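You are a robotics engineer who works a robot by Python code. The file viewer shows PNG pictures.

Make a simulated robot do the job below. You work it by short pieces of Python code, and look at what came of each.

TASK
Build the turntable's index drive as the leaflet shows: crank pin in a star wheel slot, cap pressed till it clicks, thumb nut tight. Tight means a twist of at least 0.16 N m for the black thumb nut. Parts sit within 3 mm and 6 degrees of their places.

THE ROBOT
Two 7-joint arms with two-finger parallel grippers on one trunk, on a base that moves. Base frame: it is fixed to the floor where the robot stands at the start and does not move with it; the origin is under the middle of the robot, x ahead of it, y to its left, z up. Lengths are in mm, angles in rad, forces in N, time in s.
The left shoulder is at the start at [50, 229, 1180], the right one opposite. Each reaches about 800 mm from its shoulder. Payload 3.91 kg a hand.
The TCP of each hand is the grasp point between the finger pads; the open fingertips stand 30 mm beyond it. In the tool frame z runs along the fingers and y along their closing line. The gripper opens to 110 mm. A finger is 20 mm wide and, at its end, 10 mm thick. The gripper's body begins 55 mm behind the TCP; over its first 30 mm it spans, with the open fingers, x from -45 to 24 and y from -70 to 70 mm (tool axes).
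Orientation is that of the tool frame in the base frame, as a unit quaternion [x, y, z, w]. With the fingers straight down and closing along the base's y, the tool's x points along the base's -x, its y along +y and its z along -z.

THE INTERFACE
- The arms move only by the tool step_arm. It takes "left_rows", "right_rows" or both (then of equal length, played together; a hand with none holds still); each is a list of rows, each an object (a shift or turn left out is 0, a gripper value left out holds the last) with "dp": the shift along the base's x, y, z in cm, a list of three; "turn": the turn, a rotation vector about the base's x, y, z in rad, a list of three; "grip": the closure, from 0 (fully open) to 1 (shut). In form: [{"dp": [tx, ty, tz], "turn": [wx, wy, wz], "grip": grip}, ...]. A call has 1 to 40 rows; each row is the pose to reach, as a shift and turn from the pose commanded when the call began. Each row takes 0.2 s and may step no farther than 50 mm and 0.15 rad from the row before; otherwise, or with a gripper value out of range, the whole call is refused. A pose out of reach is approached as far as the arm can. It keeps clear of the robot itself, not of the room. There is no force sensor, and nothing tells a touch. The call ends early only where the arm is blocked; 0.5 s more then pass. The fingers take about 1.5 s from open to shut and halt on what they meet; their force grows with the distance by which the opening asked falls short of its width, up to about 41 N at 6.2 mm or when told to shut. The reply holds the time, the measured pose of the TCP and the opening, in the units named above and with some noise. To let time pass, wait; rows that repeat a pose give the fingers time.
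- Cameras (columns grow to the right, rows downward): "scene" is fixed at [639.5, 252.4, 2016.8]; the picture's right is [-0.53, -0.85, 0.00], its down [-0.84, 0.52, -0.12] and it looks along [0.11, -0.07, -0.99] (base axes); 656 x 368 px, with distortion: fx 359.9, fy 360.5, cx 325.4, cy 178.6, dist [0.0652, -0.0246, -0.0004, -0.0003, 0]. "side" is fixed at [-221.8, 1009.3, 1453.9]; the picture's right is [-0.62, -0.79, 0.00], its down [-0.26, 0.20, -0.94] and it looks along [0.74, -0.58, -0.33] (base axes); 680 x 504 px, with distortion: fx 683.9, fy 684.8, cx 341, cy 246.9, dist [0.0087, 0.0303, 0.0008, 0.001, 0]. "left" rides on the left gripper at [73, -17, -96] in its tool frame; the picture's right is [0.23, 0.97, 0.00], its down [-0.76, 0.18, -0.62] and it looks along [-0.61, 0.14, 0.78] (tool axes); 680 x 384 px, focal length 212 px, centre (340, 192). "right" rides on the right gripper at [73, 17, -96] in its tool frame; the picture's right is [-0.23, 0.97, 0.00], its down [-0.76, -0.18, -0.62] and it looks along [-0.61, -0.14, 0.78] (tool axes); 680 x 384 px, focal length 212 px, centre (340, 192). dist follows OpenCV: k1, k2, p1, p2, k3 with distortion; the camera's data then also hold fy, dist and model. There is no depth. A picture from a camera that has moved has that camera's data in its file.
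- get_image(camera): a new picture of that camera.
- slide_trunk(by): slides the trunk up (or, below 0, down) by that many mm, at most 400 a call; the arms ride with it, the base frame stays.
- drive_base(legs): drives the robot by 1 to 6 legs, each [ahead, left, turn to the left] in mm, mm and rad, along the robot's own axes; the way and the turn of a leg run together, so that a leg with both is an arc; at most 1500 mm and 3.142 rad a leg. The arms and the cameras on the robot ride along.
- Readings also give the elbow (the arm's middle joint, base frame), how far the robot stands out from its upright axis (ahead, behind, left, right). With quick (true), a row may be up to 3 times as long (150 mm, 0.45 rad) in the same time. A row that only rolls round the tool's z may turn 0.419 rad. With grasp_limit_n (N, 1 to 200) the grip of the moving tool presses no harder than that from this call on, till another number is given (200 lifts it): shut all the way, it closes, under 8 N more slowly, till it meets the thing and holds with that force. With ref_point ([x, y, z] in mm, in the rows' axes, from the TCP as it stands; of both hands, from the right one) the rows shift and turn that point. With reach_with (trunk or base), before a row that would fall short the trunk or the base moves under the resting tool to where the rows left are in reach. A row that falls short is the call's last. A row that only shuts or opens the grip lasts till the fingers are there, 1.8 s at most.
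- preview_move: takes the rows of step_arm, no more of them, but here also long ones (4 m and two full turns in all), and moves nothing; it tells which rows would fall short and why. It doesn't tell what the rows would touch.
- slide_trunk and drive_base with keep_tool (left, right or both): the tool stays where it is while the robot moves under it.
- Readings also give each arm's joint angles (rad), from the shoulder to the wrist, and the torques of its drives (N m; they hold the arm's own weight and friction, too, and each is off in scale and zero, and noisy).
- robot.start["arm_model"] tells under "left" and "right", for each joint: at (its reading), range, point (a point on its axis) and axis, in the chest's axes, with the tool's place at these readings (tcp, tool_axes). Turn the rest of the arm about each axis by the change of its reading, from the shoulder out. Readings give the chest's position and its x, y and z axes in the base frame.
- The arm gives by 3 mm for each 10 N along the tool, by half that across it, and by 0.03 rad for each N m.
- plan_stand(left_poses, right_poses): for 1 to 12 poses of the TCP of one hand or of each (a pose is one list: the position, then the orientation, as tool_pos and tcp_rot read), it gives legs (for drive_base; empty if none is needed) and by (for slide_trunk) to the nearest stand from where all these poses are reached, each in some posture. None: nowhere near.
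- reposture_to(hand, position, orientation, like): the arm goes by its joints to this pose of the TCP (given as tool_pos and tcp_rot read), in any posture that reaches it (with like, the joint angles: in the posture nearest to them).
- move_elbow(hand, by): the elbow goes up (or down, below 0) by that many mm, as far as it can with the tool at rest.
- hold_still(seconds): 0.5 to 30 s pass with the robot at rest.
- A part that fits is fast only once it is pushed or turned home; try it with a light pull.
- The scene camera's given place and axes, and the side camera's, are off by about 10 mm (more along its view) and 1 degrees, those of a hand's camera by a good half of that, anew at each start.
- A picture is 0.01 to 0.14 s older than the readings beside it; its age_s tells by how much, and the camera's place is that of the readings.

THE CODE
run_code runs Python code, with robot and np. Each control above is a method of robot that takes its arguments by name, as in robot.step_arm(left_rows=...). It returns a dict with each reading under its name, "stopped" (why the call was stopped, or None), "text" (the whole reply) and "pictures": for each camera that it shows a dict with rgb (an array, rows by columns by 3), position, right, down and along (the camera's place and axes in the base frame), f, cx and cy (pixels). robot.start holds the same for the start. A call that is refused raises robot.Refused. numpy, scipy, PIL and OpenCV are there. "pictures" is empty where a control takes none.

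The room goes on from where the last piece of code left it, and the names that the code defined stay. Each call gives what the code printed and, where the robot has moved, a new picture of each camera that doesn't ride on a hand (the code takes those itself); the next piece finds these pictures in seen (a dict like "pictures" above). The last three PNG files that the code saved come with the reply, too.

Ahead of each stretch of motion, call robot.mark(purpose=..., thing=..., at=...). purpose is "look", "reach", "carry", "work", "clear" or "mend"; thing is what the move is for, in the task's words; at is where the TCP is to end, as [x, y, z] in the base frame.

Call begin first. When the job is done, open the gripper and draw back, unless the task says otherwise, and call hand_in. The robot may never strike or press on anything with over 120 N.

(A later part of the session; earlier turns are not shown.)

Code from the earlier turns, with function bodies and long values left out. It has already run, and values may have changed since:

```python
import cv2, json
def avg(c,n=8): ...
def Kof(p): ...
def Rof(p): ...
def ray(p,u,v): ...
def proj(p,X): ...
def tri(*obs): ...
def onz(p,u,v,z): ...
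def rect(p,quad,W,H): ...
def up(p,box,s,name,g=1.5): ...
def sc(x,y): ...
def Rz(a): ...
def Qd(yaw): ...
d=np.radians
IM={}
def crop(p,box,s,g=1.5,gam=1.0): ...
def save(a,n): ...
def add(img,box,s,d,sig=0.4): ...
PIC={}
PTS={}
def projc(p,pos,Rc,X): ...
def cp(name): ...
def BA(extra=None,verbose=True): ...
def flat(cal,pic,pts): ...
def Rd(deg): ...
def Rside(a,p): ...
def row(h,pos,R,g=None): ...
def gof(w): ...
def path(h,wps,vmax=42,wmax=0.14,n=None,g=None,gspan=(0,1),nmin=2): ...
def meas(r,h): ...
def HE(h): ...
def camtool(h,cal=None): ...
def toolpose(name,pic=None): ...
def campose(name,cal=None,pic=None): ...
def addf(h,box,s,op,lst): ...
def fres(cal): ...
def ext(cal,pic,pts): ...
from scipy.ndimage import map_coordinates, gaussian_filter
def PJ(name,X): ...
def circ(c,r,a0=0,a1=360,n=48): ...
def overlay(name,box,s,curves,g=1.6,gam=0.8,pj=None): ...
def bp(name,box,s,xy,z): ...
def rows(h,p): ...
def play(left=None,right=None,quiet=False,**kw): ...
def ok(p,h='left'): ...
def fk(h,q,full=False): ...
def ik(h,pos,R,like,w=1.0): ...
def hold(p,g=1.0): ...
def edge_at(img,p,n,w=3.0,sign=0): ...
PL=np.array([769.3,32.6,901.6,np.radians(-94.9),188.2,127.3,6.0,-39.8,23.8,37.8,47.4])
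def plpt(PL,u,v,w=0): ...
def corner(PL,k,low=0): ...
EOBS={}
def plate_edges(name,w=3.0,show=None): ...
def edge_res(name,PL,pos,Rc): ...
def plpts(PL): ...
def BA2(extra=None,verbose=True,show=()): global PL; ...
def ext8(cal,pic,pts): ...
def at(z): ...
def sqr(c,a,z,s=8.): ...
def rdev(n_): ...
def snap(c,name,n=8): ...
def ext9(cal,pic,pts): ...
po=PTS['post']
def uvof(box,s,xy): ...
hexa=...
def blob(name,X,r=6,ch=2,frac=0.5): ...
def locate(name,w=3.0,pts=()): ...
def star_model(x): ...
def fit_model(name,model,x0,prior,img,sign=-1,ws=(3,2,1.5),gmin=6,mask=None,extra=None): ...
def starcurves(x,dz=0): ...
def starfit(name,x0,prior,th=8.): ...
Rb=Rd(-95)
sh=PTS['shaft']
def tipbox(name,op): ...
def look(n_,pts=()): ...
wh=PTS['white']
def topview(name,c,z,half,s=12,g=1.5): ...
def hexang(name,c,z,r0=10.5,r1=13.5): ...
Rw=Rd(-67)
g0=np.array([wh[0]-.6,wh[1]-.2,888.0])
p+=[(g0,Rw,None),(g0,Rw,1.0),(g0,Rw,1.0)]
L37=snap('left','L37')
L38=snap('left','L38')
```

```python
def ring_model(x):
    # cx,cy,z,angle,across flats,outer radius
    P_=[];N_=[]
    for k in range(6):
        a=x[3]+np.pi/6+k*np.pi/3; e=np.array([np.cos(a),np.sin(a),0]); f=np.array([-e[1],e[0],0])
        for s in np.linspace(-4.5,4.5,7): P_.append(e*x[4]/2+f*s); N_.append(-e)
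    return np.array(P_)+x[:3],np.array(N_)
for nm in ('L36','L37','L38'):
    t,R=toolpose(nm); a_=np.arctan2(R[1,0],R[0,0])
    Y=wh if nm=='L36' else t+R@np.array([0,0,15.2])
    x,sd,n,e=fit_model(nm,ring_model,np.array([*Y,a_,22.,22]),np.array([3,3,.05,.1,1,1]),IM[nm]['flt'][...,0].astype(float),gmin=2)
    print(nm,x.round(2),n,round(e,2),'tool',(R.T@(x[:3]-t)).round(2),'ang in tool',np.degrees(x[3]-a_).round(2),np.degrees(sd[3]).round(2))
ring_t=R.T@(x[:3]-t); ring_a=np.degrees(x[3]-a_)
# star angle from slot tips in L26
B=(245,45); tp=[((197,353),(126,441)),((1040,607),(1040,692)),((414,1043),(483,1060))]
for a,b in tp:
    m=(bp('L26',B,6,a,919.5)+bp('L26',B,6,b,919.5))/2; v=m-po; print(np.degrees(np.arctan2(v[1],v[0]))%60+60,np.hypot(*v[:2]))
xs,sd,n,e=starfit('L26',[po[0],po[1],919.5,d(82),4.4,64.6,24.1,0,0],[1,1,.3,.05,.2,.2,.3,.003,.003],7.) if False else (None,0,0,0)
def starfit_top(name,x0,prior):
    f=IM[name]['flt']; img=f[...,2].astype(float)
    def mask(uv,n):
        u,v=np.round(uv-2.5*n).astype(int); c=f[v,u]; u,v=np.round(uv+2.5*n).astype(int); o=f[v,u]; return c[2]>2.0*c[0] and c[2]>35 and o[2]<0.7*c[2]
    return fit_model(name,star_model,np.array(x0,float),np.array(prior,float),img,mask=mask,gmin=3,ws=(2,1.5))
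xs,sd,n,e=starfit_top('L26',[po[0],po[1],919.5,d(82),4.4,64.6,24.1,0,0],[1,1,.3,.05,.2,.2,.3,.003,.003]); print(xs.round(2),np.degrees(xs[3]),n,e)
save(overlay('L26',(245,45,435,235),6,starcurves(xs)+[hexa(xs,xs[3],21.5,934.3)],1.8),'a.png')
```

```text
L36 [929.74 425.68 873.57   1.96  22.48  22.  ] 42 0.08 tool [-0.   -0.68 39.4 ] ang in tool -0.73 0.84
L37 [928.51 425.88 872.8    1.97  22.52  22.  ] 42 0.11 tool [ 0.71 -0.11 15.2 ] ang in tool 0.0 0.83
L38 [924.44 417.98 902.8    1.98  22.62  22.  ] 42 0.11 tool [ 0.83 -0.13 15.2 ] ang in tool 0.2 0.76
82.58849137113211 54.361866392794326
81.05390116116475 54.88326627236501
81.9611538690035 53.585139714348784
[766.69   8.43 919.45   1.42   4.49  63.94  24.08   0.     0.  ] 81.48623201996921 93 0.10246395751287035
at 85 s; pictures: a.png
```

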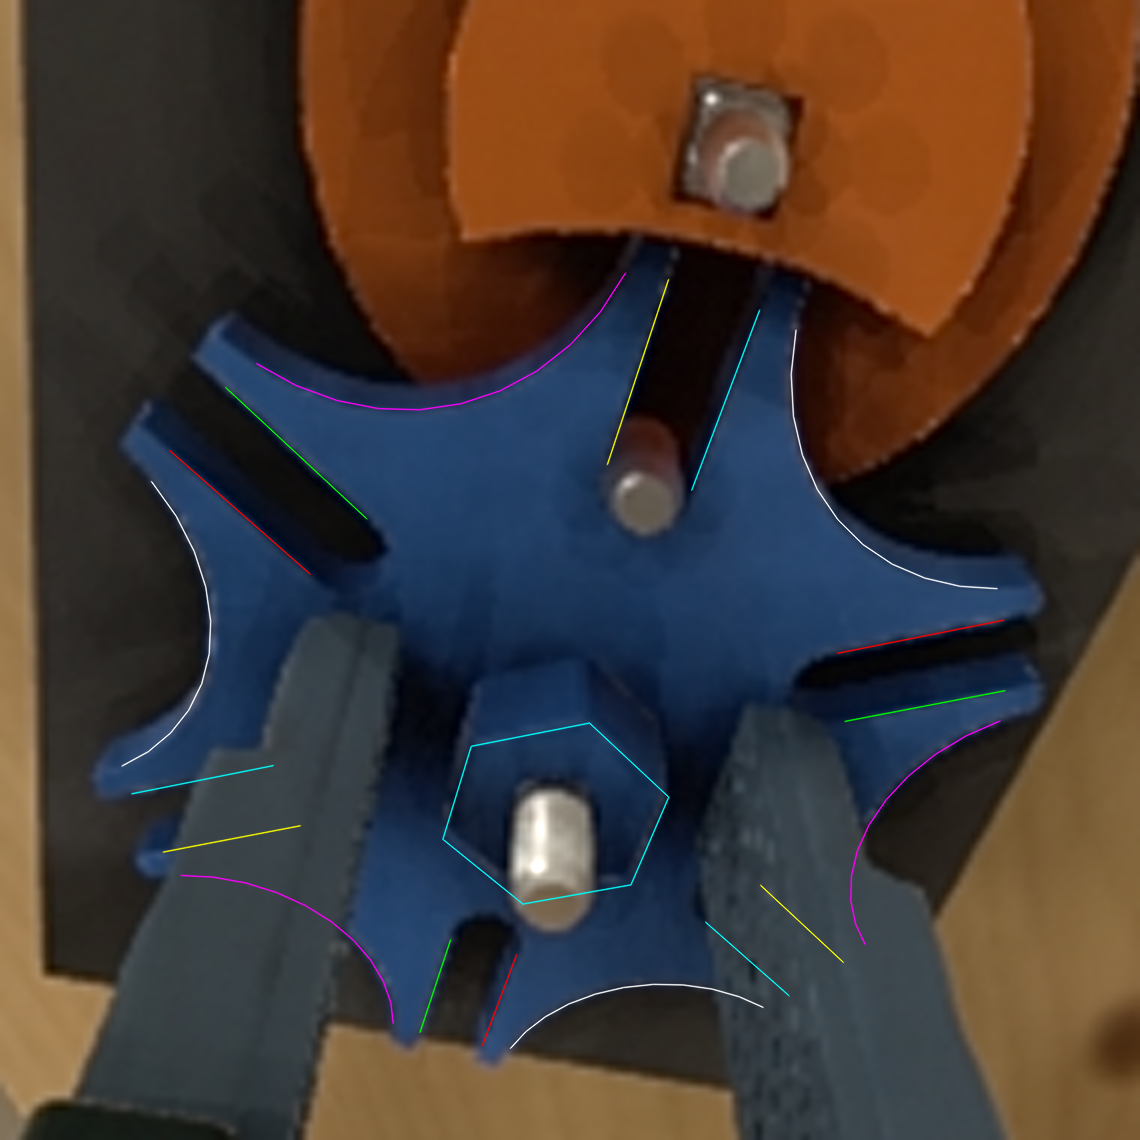

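```python
Rw2=Rd(-98.6); t1=np.array([766.1,7.0,970.])
p=hold(path('left',[([880,360,975],Rd(-74)),([800,200,1008],Rd(-88)),([770,50,1008],Rd(-97)),(t1+[0,3,22],Rw2),(t1,Rw2)],vmax=38))
p=p[:-1]+hold([(t1+[0,0,1.5],Rw2),(t1,Rw2)])
print(np.array([q[0] for q in p[-7:]]).round(0))
if ok(p):
    r=play(p); t,R=look('39')
    Y=t+R@ring_t
    save(overlay('L39',(285,115,395,225),10,[hexa(Y,d(81.5),22.5,Y[2]),circ(po,2.7),hexa(po,d(81.5),21.6,934.3)],1.4),'a.png')
    locate('R39'); save(overlay('R39',(285,60,385,140),12,[hexa(Y,d(81.5),22.5,Y[2]),circ(Y,21.8),circ(Y-[0,0,16],21.8),hexa(po,d(81.5),21.6,934.3)],1.4),'b.png'); print(Y-po)
```

```text
[[ 782.  127. 1008.]
 [ 775.   86. 1008.]
 [ 770.   46. 1008.]
 [ 766.   12.  995.]
 [ 766.    7.  978.]
 [ 766.    7.  972.]
 [ 766.    7.  970.]]
16 every row is in reach
left t 88.7 cmd [766.1   7.  970. ] err [-0.7  0.4  0.1] rot err deg [-0.07  0.09  0.  ] open 42.6 
  q [1.506, 0.077, -1.567, 1.573, 1.504, -1.567, -0.225] tq [8.22, -0.46, 6.55, -0.54, 0.01, -0.06, -0.04] elbow [724.1, 307.0, 1161.9] chest [362.5, 72.0, 1182.3]
read dev [-0.3 -0.1 -0.4]
L39 dev [0.3  1.21 0.1 ] [-0.01 -0.02  0.  ] sd [0.19 0.36 0.18] [('c2c3', 28, 0.0), ('c3c4', 6, 0.03), ('c4c1', 21, 0.0)] []
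TCP [766.4    8.21 970.1 ]
R39 dev [-1.76 -1.02  0.71] [ 0.   -0.01  0.01] sd [0.3  0.33 0.37] [('c2c3', 25, 0.04), ('c3c4', 8, -0.01), ('c4c1', 11, -0.01)] []
[-0.18208037  0.412038    5.79085979]
at 89 s; pictures: scene, side, a.png, b.png
```

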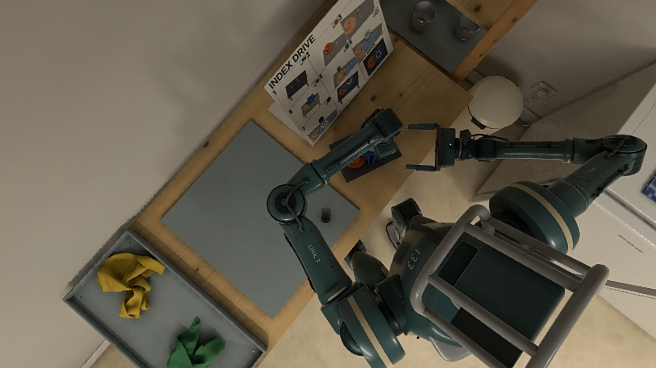

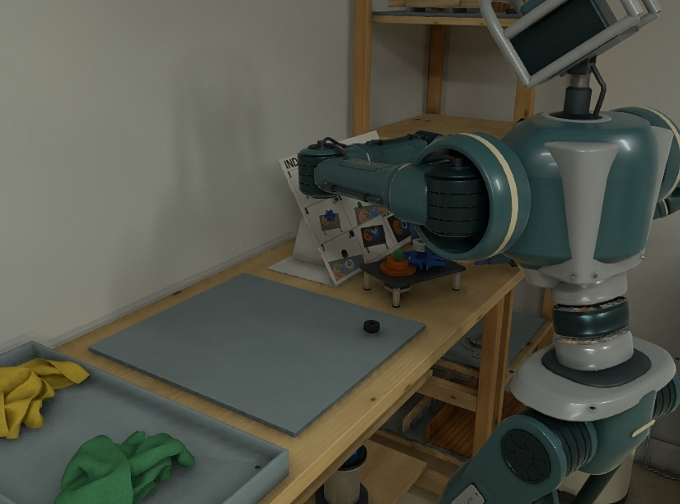

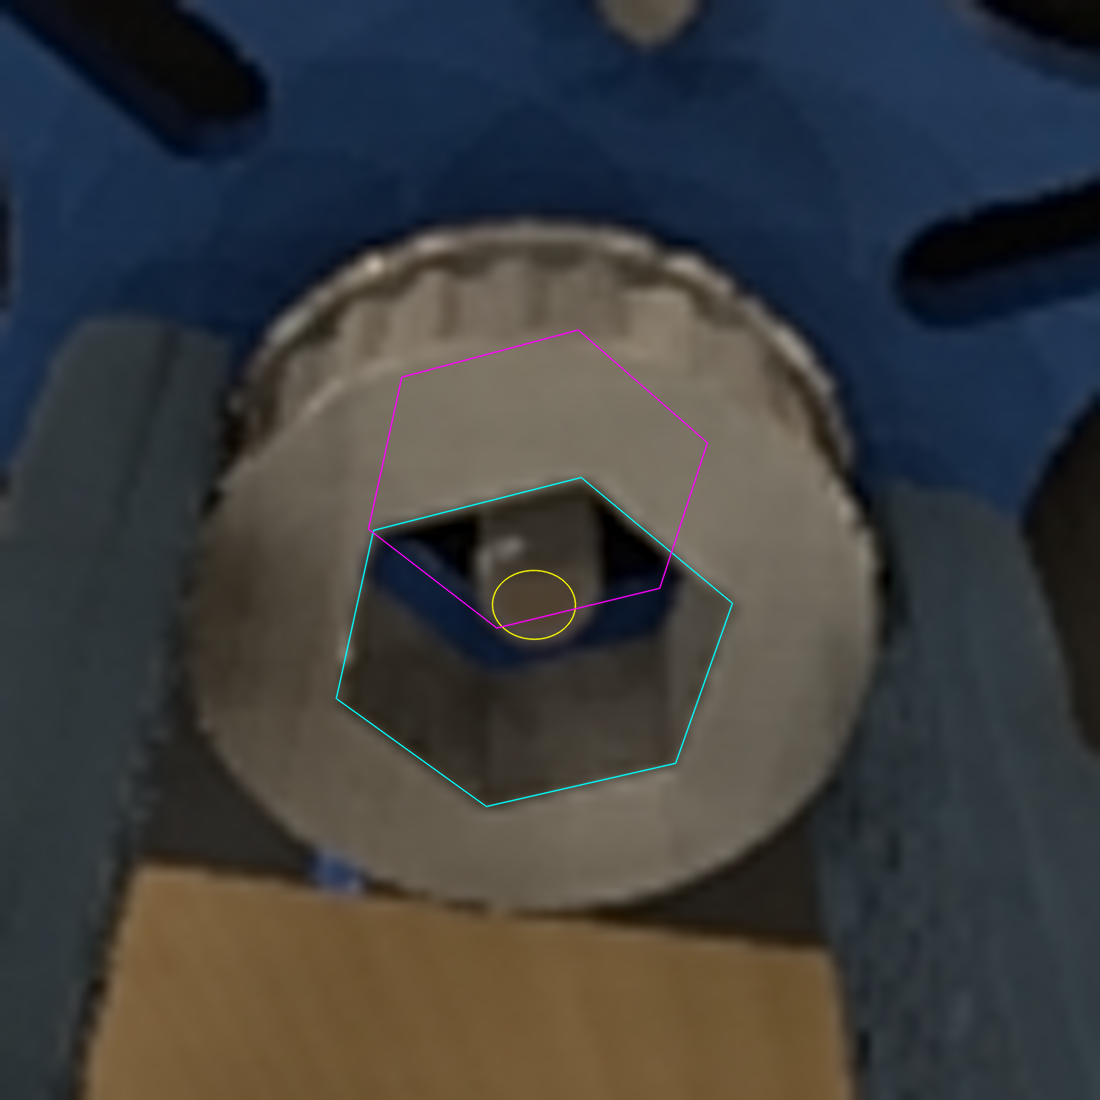

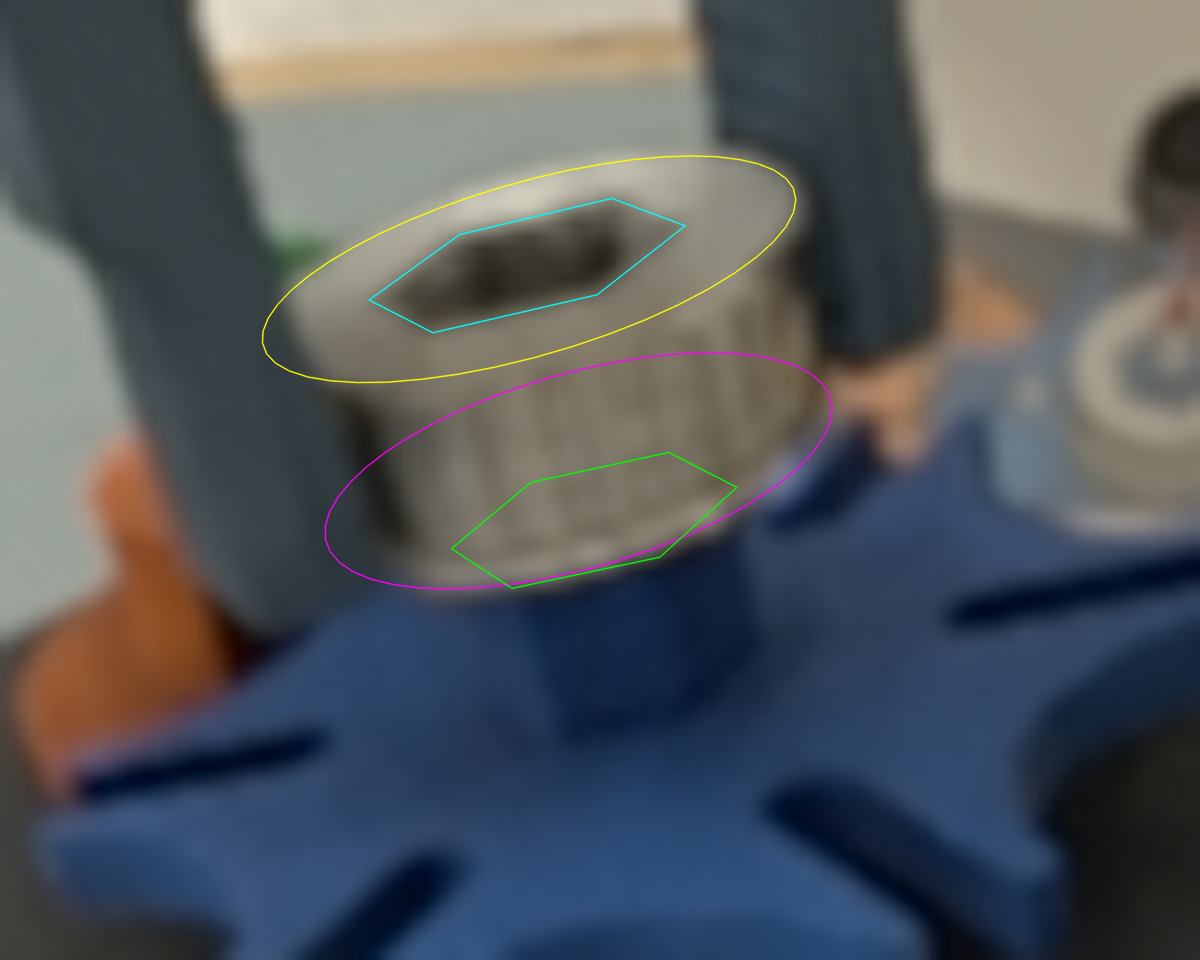

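```python
tx=np.array([766.4,6.6,0])
r=play(hold([(at(z),Rw2) for z in (968.5,966.5,964.5,962.5,960)])); t,R=look('40')
save(np.hstack([crop(IM['L40'],(285,115,395,225),6,1.5,.8),crop(IM['R40'],(280,50,390,160),6,1.5,.8)]),'a.png')
```

```text
left t 90.0 cmd [766.4   6.6 960. ] err [ 0.6 -0.4  0.3] rot err deg [ 0.07 -0.09  0.  ] open 42.6 
  q [1.489, 0.073, -1.583, 1.564, 1.485, -1.552, -0.227] tq [8.66, -0.78, 6.51, -0.83, -0.02, -0.01, -0.06] elbow [721.3, 303.2, 1156.0] chest [362.5, 72.0, 1182.3]
read dev [-0.1 -0.5 -0.8]
L40 dev [ 0.42  1.05 -0.96] [ 0.   -0.02 -0.  ] sd [0.17 0.35 0.17] [('c2c3', 27, 0.01), ('c3c4', 10, 0.01), ('c4c1', 18, -0.01)] []
TCP [766.82   7.65 959.04]
at 90 s; pictures: scene, side, a.png
```

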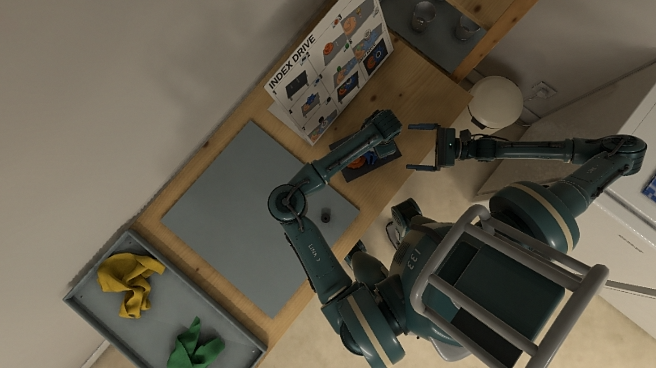

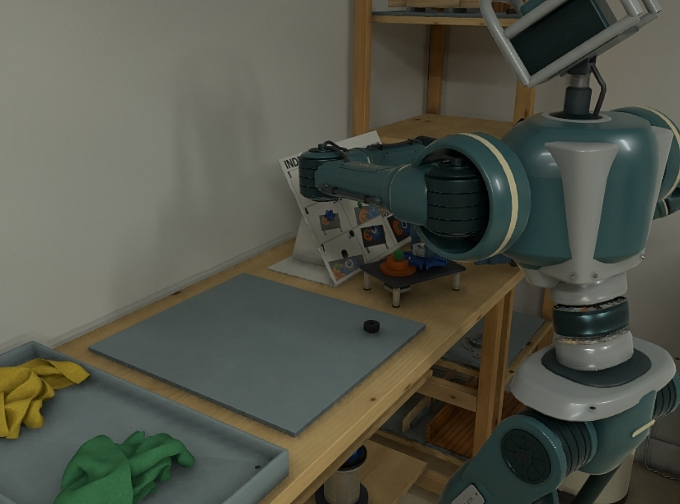

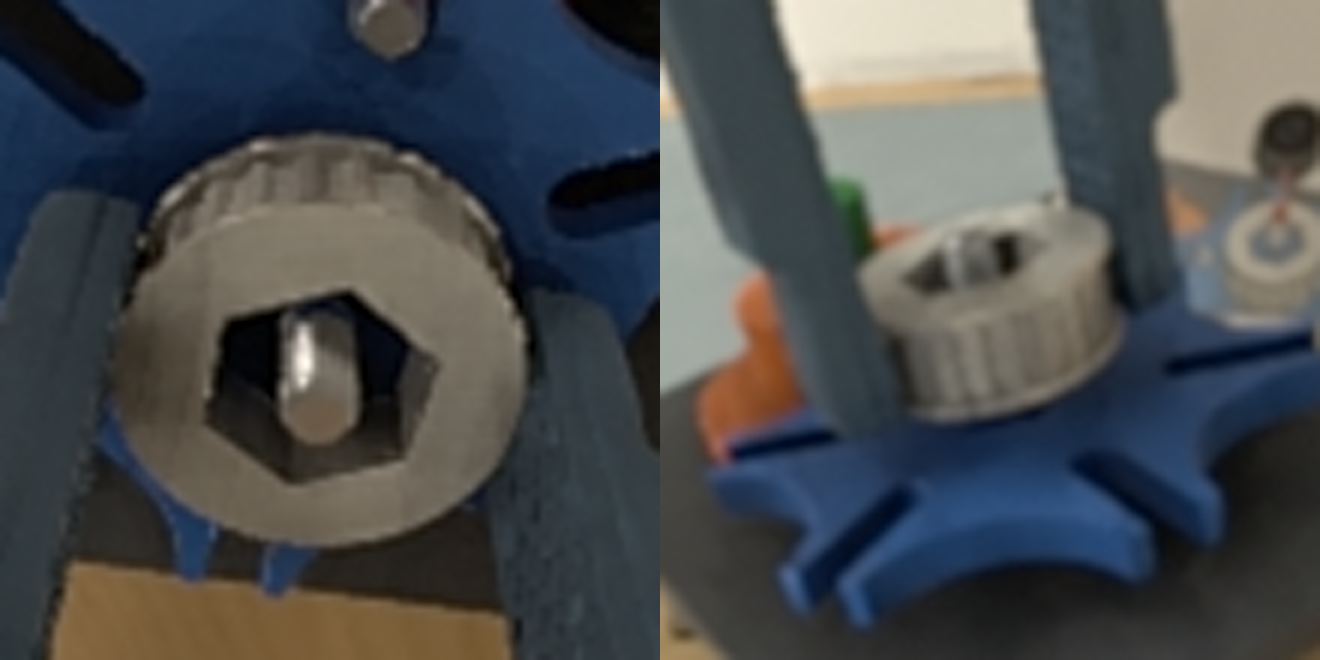

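```python
r=play(hold([(at(z),Rd(a)) for z,a in ((957.5,-97.8),(955,-96.5),(952.5,-95),(950.3,-94))])); t,R=look('41')
save(np.hstack([crop(IM['L41'],(285,115,395,225),6,1.5,.8),crop(IM['R41'],(280,50,390,160),6,1.5,.8)]),'a.png')
if rdev('L41')[2]<2.5:
    robot.mark(purpose='clear',thing='white ring',at=at(990).tolist())
    r=play([(at(950.3),Rd(-94),gof(60))]); t,R=look('42')
    xs,sd,n,e=starfit_top('L42',[po[0],po[1],919.5,d(83),4.4,64.0,24.1,0,0],[1,1,.3,.05,.2,.2,.3,.003,.003]); print(xs.round(2),np.degrees(xs[3]),n,e)
    x,sd,n,e=fit_model('L42',ring_model,np.array([po[0],po[1],935.5,d(86),22.5,22]),np.array([.3,.3,3,.1,.1,1]),IM['L42']['flt'][...,0].astype(float),gmin=2); print(x.round(2),np.degrees(x[3]),n,e)
    save(overlay('L42',(245,45,435,235),6,starcurves(xs)+[hexa(x,x[3],22.5,x[2])],1.6),'b.png')
```

```text
left t 91.1 cmd [766.4   6.6 950.3] err [-0.5 -0.1  0.3] rot err deg [ 0.08  0.08 -0.05] open 42.6 
  q [1.471, 0.072, -1.59, 1.555, 1.471, -1.545, -0.154] tq [8.28, -1.14, 6.72, -0.56, -0.26, 0.17, -0.01] elbow [721.4, 302.9, 1149.9] chest [362.2, 72.3, 1182.3]
read dev [ 0.3 -0.3  0.1]
L41 dev [0.81 1.68 0.44] [ 0.03 -0.02 -0.  ] sd [0.16 0.36 0.17] [('c2c3', 25, 0.01), ('c3c4', 14, 0.01), ('c4c1', 19, -0.02)] []
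TCP [767.21   8.28 950.74]
left t 91.7 cmd [766.4   6.6 950.3] err [-0.2 -0.4  0.3] rot err deg [-0.08  0.08  0.03] open 59.2 
  q [1.471, 0.072, -1.59, 1.555, 1.471, -1.545, -0.152] tq [8.02, -1.11, 5.73, -0.85, 0.06, -0.07, -0.07] elbow [721.4, 302.9, 1149.9] chest [362.3, 72.1, 1182.3]
read dev [ 0.5 -0.6  0.1]
L42 dev [0.98 1.24 0.33] [-0.   -0.01 -0.01] sd [0.16 0.36 0.17] [('c2c3', 23, -0.03), ('c3c4', 13, -0.0), ('c4c1', 16, -0.01)] []
TCP [767.38   7.84 950.63]
[766.75   8.73 919.38   1.46   4.49  63.89  24.06   0.     0.  ] 83.59561697686993 80 0.10777917600280866
[766.6    8.79 935.33   1.49  22.67  22.  ] 85.14894002264009 38 0.09346483817439809
at 92 s; pictures: scene, side, a.png, b.png
```

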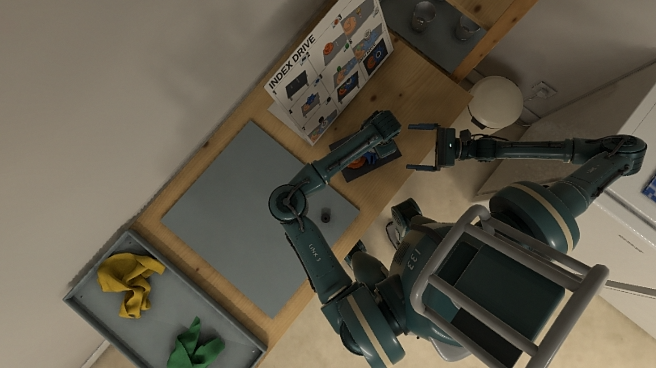

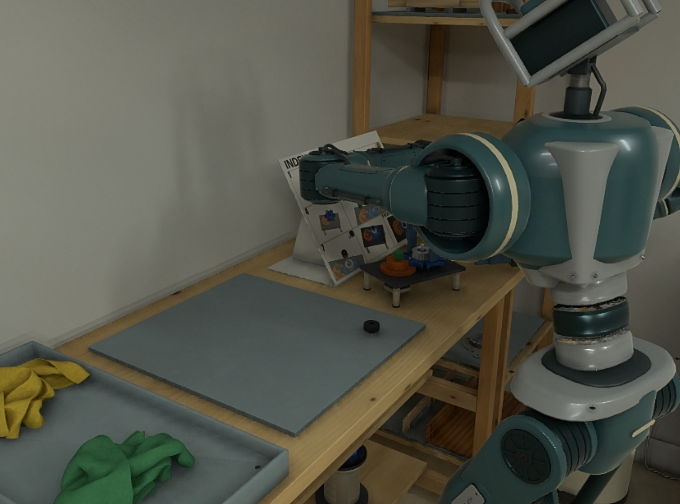

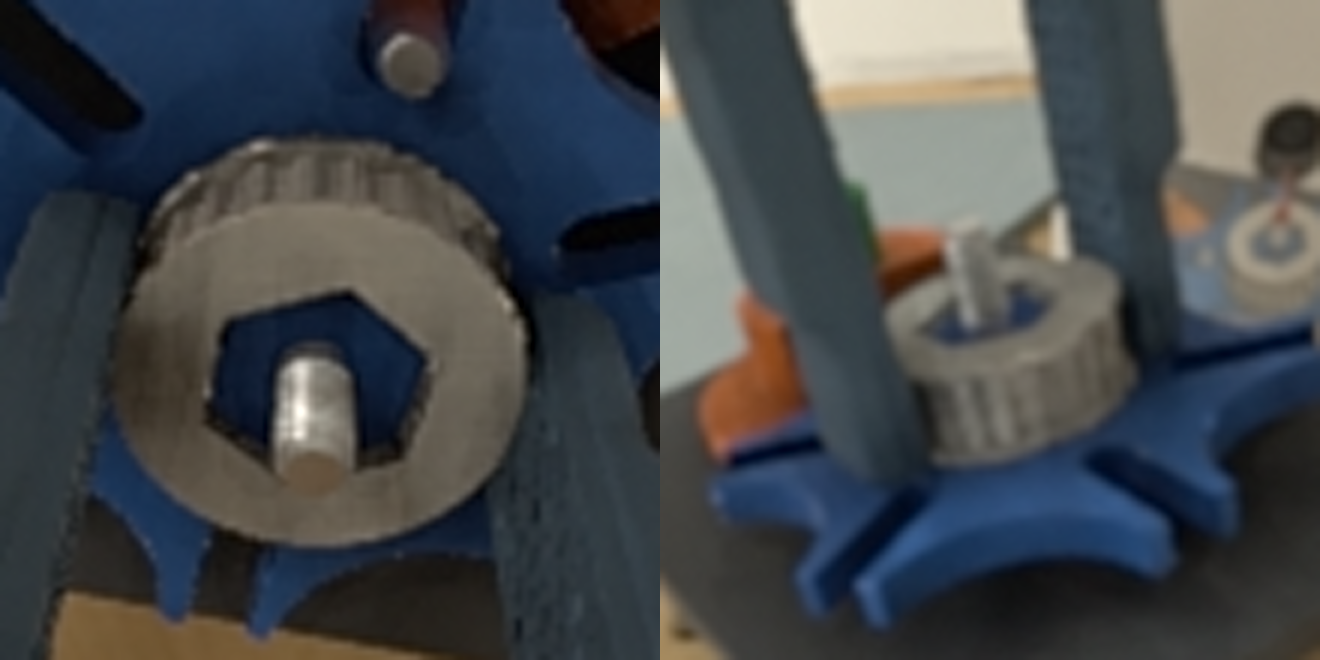

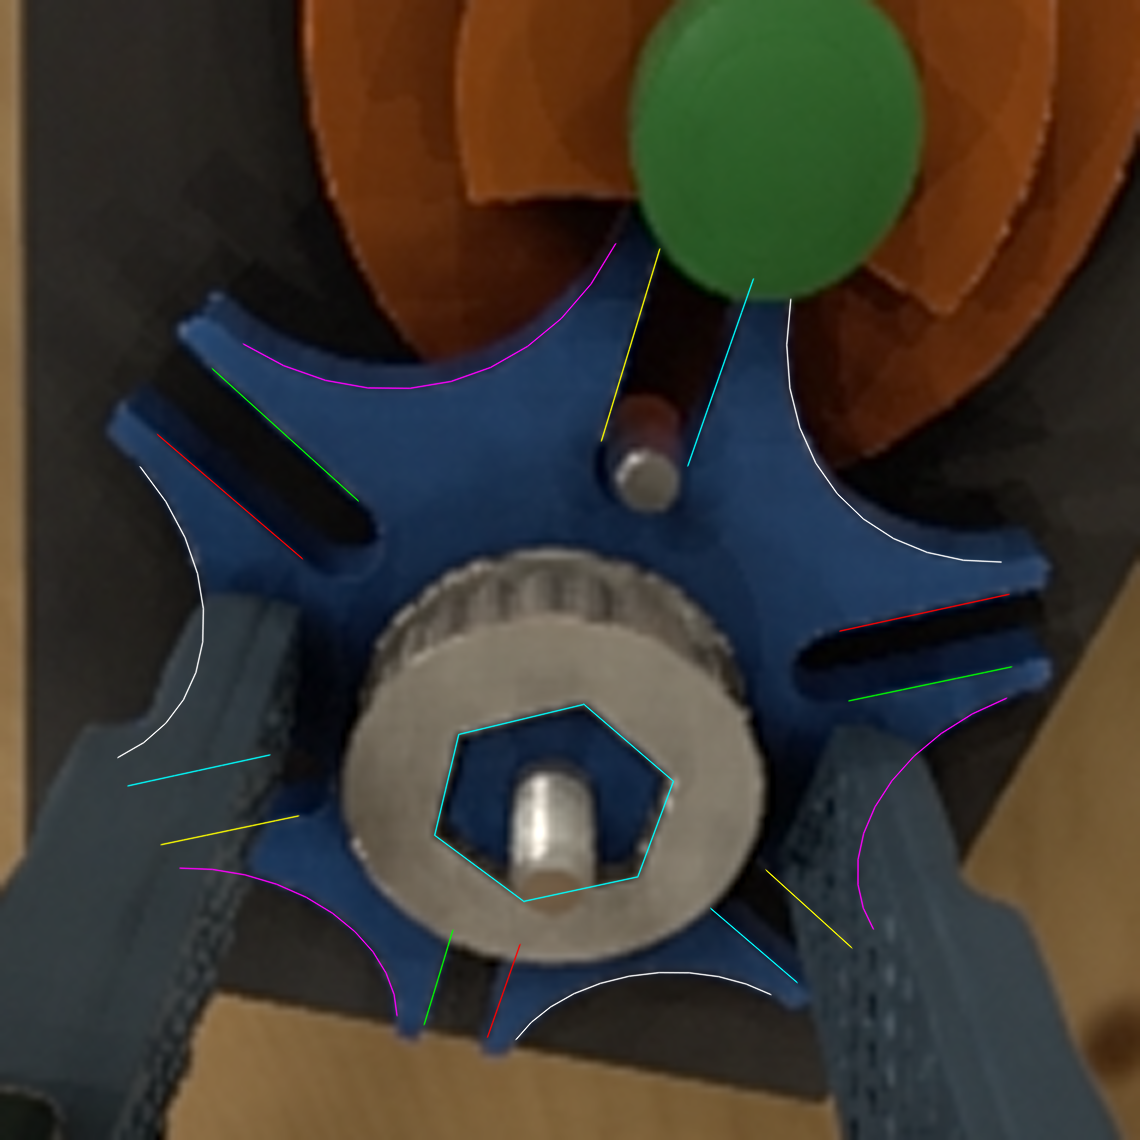

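```python
nu=PTS['nut']; Rn=Rd(-15)
p=path('left',[(at(985),Rd(-92)),([735,90,1000],Rd(-68)),([675,205,965],Rd(-32)),([nu[0]+1,nu[1]-2,930],Rn),([nu[0],nu[1],914],Rn)],g=gof(48),gspan=(.3,.8),vmax=36)
robot.mark(purpose='reach',thing='black thumb nut',at=[nu[0],nu[1],892])
if ok(p):
    r=play(p); L43=snap('left','L43'); R43=snap('right','R43'); S43=snap('scene','S43',10); D43=snap('side','D43',10); PIC['L43']=np.append(rdev('L43')*.6,[0,0,0]); PIC['R43']=PIC['R39'].copy()
    save(overlay('L43',(290,115,390,210),11,[circ(nu,14.5),circ([nu[0],nu[1],857.3],14.5),circ(nu,4)],2.2,.7),'a.png')
    locate('R43'); save(crop(R43,(255,50,395,150),9,1.6,.8),'b.png')
    save(overlay('D0',(355,312,388,340),25,[circ(nu,14.5),circ([nu[0],nu[1],857.3],14.5)],2.5,.6),'c.png')
```

```text
14 every row is in reach
left t 94.9 cmd [655.4 242.7 914. ] err [ 0.8 -0.3 -2. ] rot err deg [-0.13 -0.1  -0.06] open 48.1 
  q [1.326, 0.934, -1.655, 2.388, 1.264, -1.484, 1.21] tq [4.84, 0.56, 4.93, 0.85, 0.06, 0.0, -0.11] elbow [608.5, 537.4, 1132.9] chest [363.1, 72.3, 1184.2]
R43 dev [-1.47 -0.99  0.6 ] [-0.02 -0.01  0.18] sd [0.39 0.34 0.37] [('c2c3', 24, 0.09), ('c3c4', 7, -0.03), ('c4c1', 7, -0.05)] []
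at 95 s; pictures: scene, side, a.png, b.png, c.png
```

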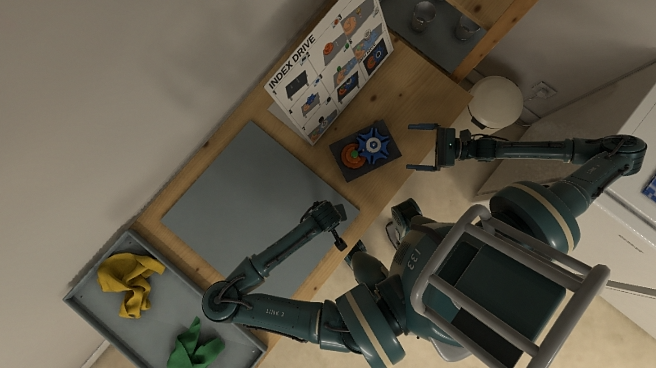

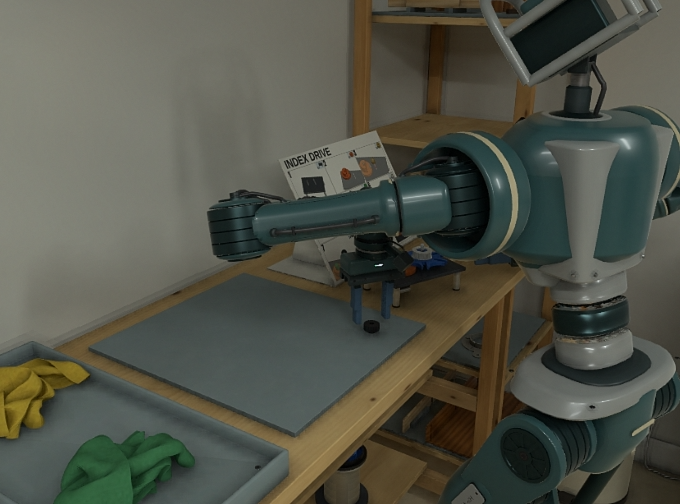

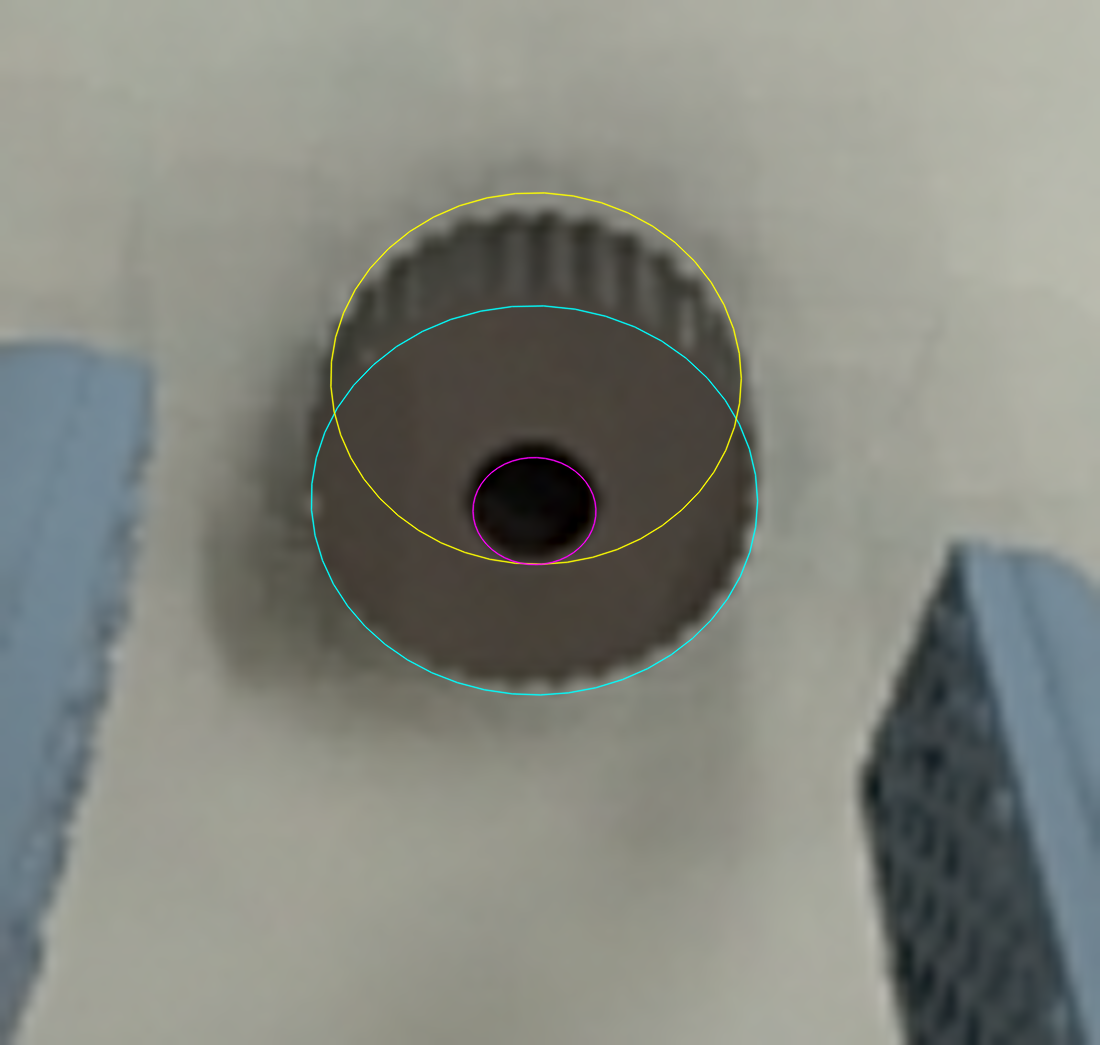

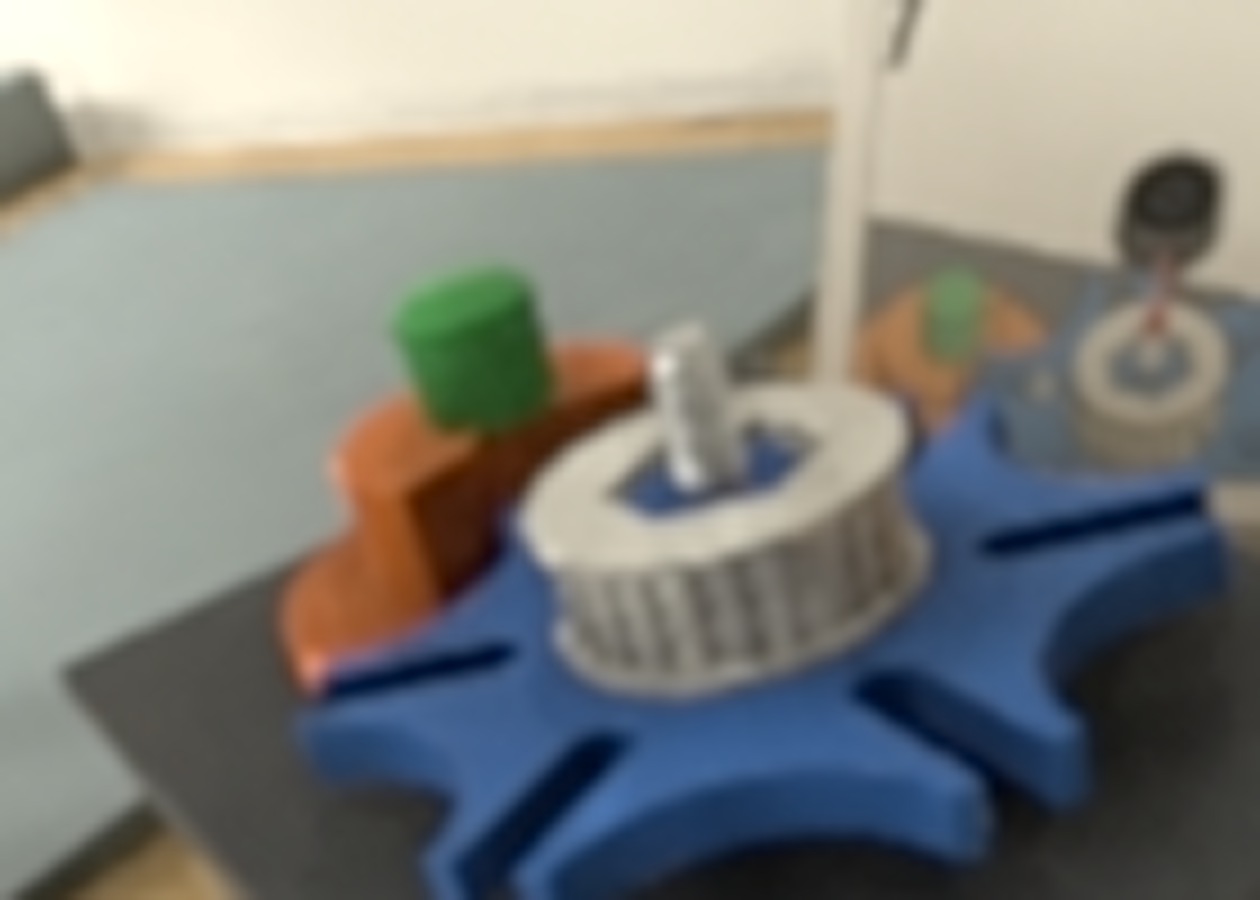

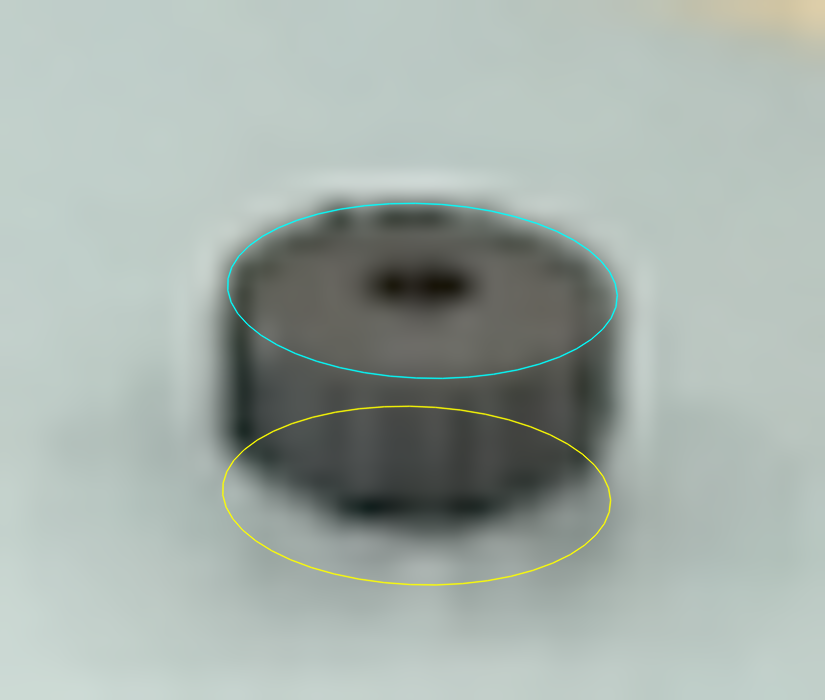

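```python
h_=bp('L43',(290,115),11,(533,500),nu[2]); print(h_)
g0=np.array([h_[0]-.3,h_[1],891.8])
p=path('left',[(g0,Rn)],vmax=10,g=gof(42))
p+=[(g0,Rn,None),(g0,Rn,1.0),(g0,Rn,1.0)]
r=play(p); L44=snap('left','L44')
robot.mark(purpose='carry',thing='black thumb nut',at=[766.4,8,980])
r=play(hold(path('left',[(g0+[3,-8,30],Rd(-12))],vmax=14))); L45=snap('left','L45')
save(np.hstack([crop(L44,(300,130,380,210),8,2.2,.7),crop(L45,(300,130,380,210),8,2.2,.7)]),'a.png')
```

```text
[654.53208793 242.65275387 874.27402636]
left t 96.9 cmd [654.2 242.7 891.8] err [ 0.4  0.1 -0.7] rot err deg [-0.13 -0.1  -0.06] open 28.2 
  q [1.278, 0.927, -1.688, 2.365, 1.192, -1.454, 1.208] tq [5.14, 0.49, 4.67, 0.56, 0.03, -0.04, -0.03] elbow [604.4, 538.5, 1121.8] chest [363.1, 72.4, 1184.2]
left t 98.0 cmd [657.2 234.7 921.8] err [ 2.1  1.7 -1. ] rot err deg [0.   0.   0.18] open 28.2 
  q [1.332, 0.904, -1.621, 2.379, 1.295, -1.513, 1.279] tq [5.49, 0.16, 5.1, 0.03, 0.05, -0.03, -0.04] elbow [616.4, 532.5, 1135.8] chest [363.0, 72.4, 1184.2]
at 98 s; pictures: scene, side, a.png
```

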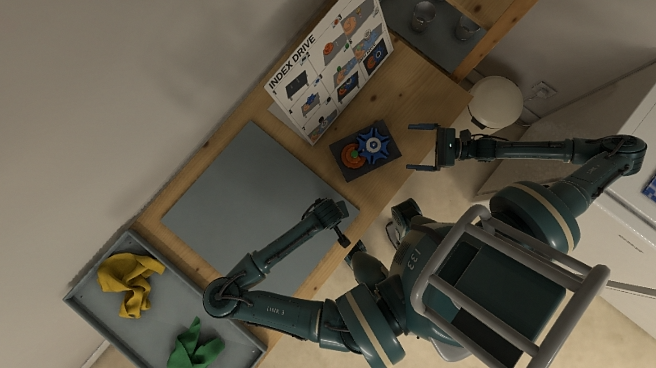

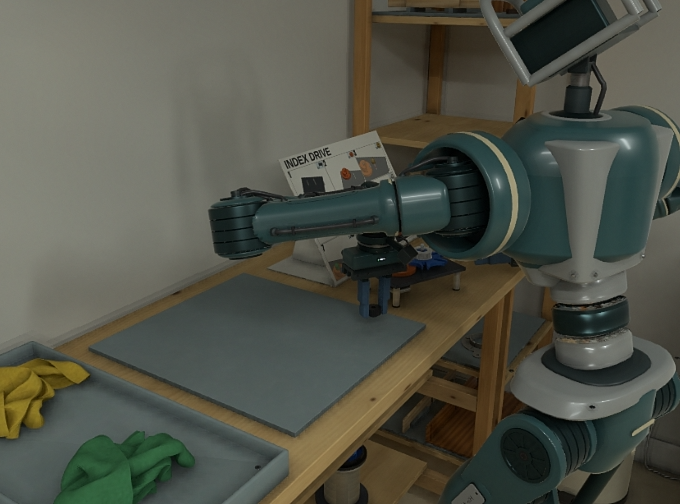

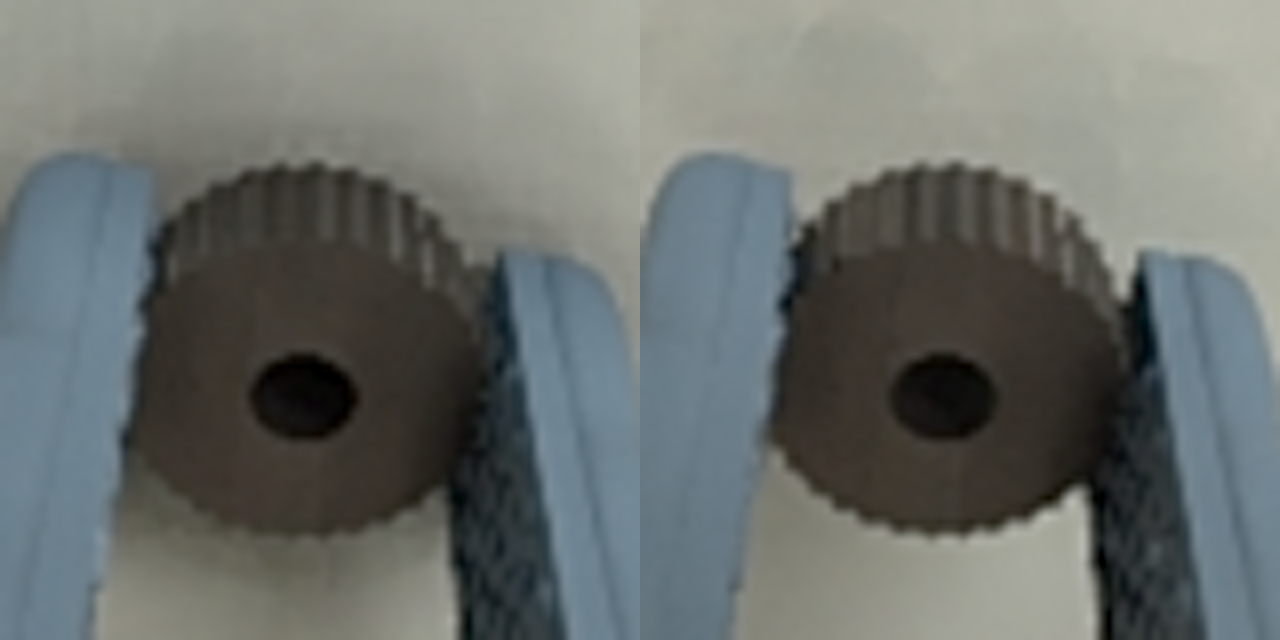

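```python
Rn2=Rd(75); t1=np.array([766.4,8.4,987.5])
p=hold(path('left',[([685,175,985],Rd(14)),([740,60,1012],Rd(56)),(t1+[-2,4,17],Rd(73)),(t1,Rn2)],vmax=34))
p=p[:-1]+hold([(t1+[0,0,1.5],Rn2),(t1,Rn2)])
if ok(p):
    r=play(p); 
    snap('left','L46'); snap('right','R46'); PIC['R46']=PIC['R39'].copy(); PIC['L46']=np.append(rdev('L46'),[0,0,0]); locate('L46',4); locate('R46')
    t,R=toolpose('L46'); Y=bp('L46',(300,130),8,(304,396),t[2]-16.8); print(Y-po,R.T@(Y-t))
    save(overlay('L46',(200,0,480,260),4,[circ(Y,4.2),circ(po,2.7),circ([po[0],po[1],935.3],21.8),[PTS[k] for k in('c1','c2','c3','c4','c1')]],1.8),'a.png')
    save(overlay('R46',(295,40,375,120),13,[circ(Y,4.2),circ(Y,14.5),circ(Y-[0,0,12],14.5),circ(Y-[0,0,17],7),circ(po,2.7)],2.0,.7),'b.png')
```

```text
15 every row is in reach
left t 101.3 cmd [766.4   8.4 987.5] err [ 0.1 -0.1  0.3] rot err deg [ 0.05 -0.25 -0.11] open 28.2 
  q [1.484, 0.08, -1.499, 1.578, 1.478, -1.635, 2.801] tq [8.49, -0.86, 6.72, -0.34, 0.07, 0.03, -0.1] elbow [723.2, 304.5, 1159.0] chest [362.6, 72.8, 1185.8]
L46 dev [ 1.23  1.97 -0.14] [ 0.01  0.   -0.03] sd [0.2  0.15 0.18] [('c1c2', 6, 0.03), ('c2c3', 30, -0.06), ('c3c4', 35, 0.02), ('c4c1', 29, -0.0)] []
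R46 dev [-1.54 -0.84  0.53] [-0.05 -0.    0.09] sd [0.32 0.35 0.38] [('c2c3', 25, -0.05), ('c3c4', 7, -0.04), ('c4c1', 13, -0.07)] []
[ 1.02455378  1.56183247 21.45292091] [ 0.17473619 -0.01465207 16.79997537]
at 101 s; pictures: scene, side, a.png, b.png
```

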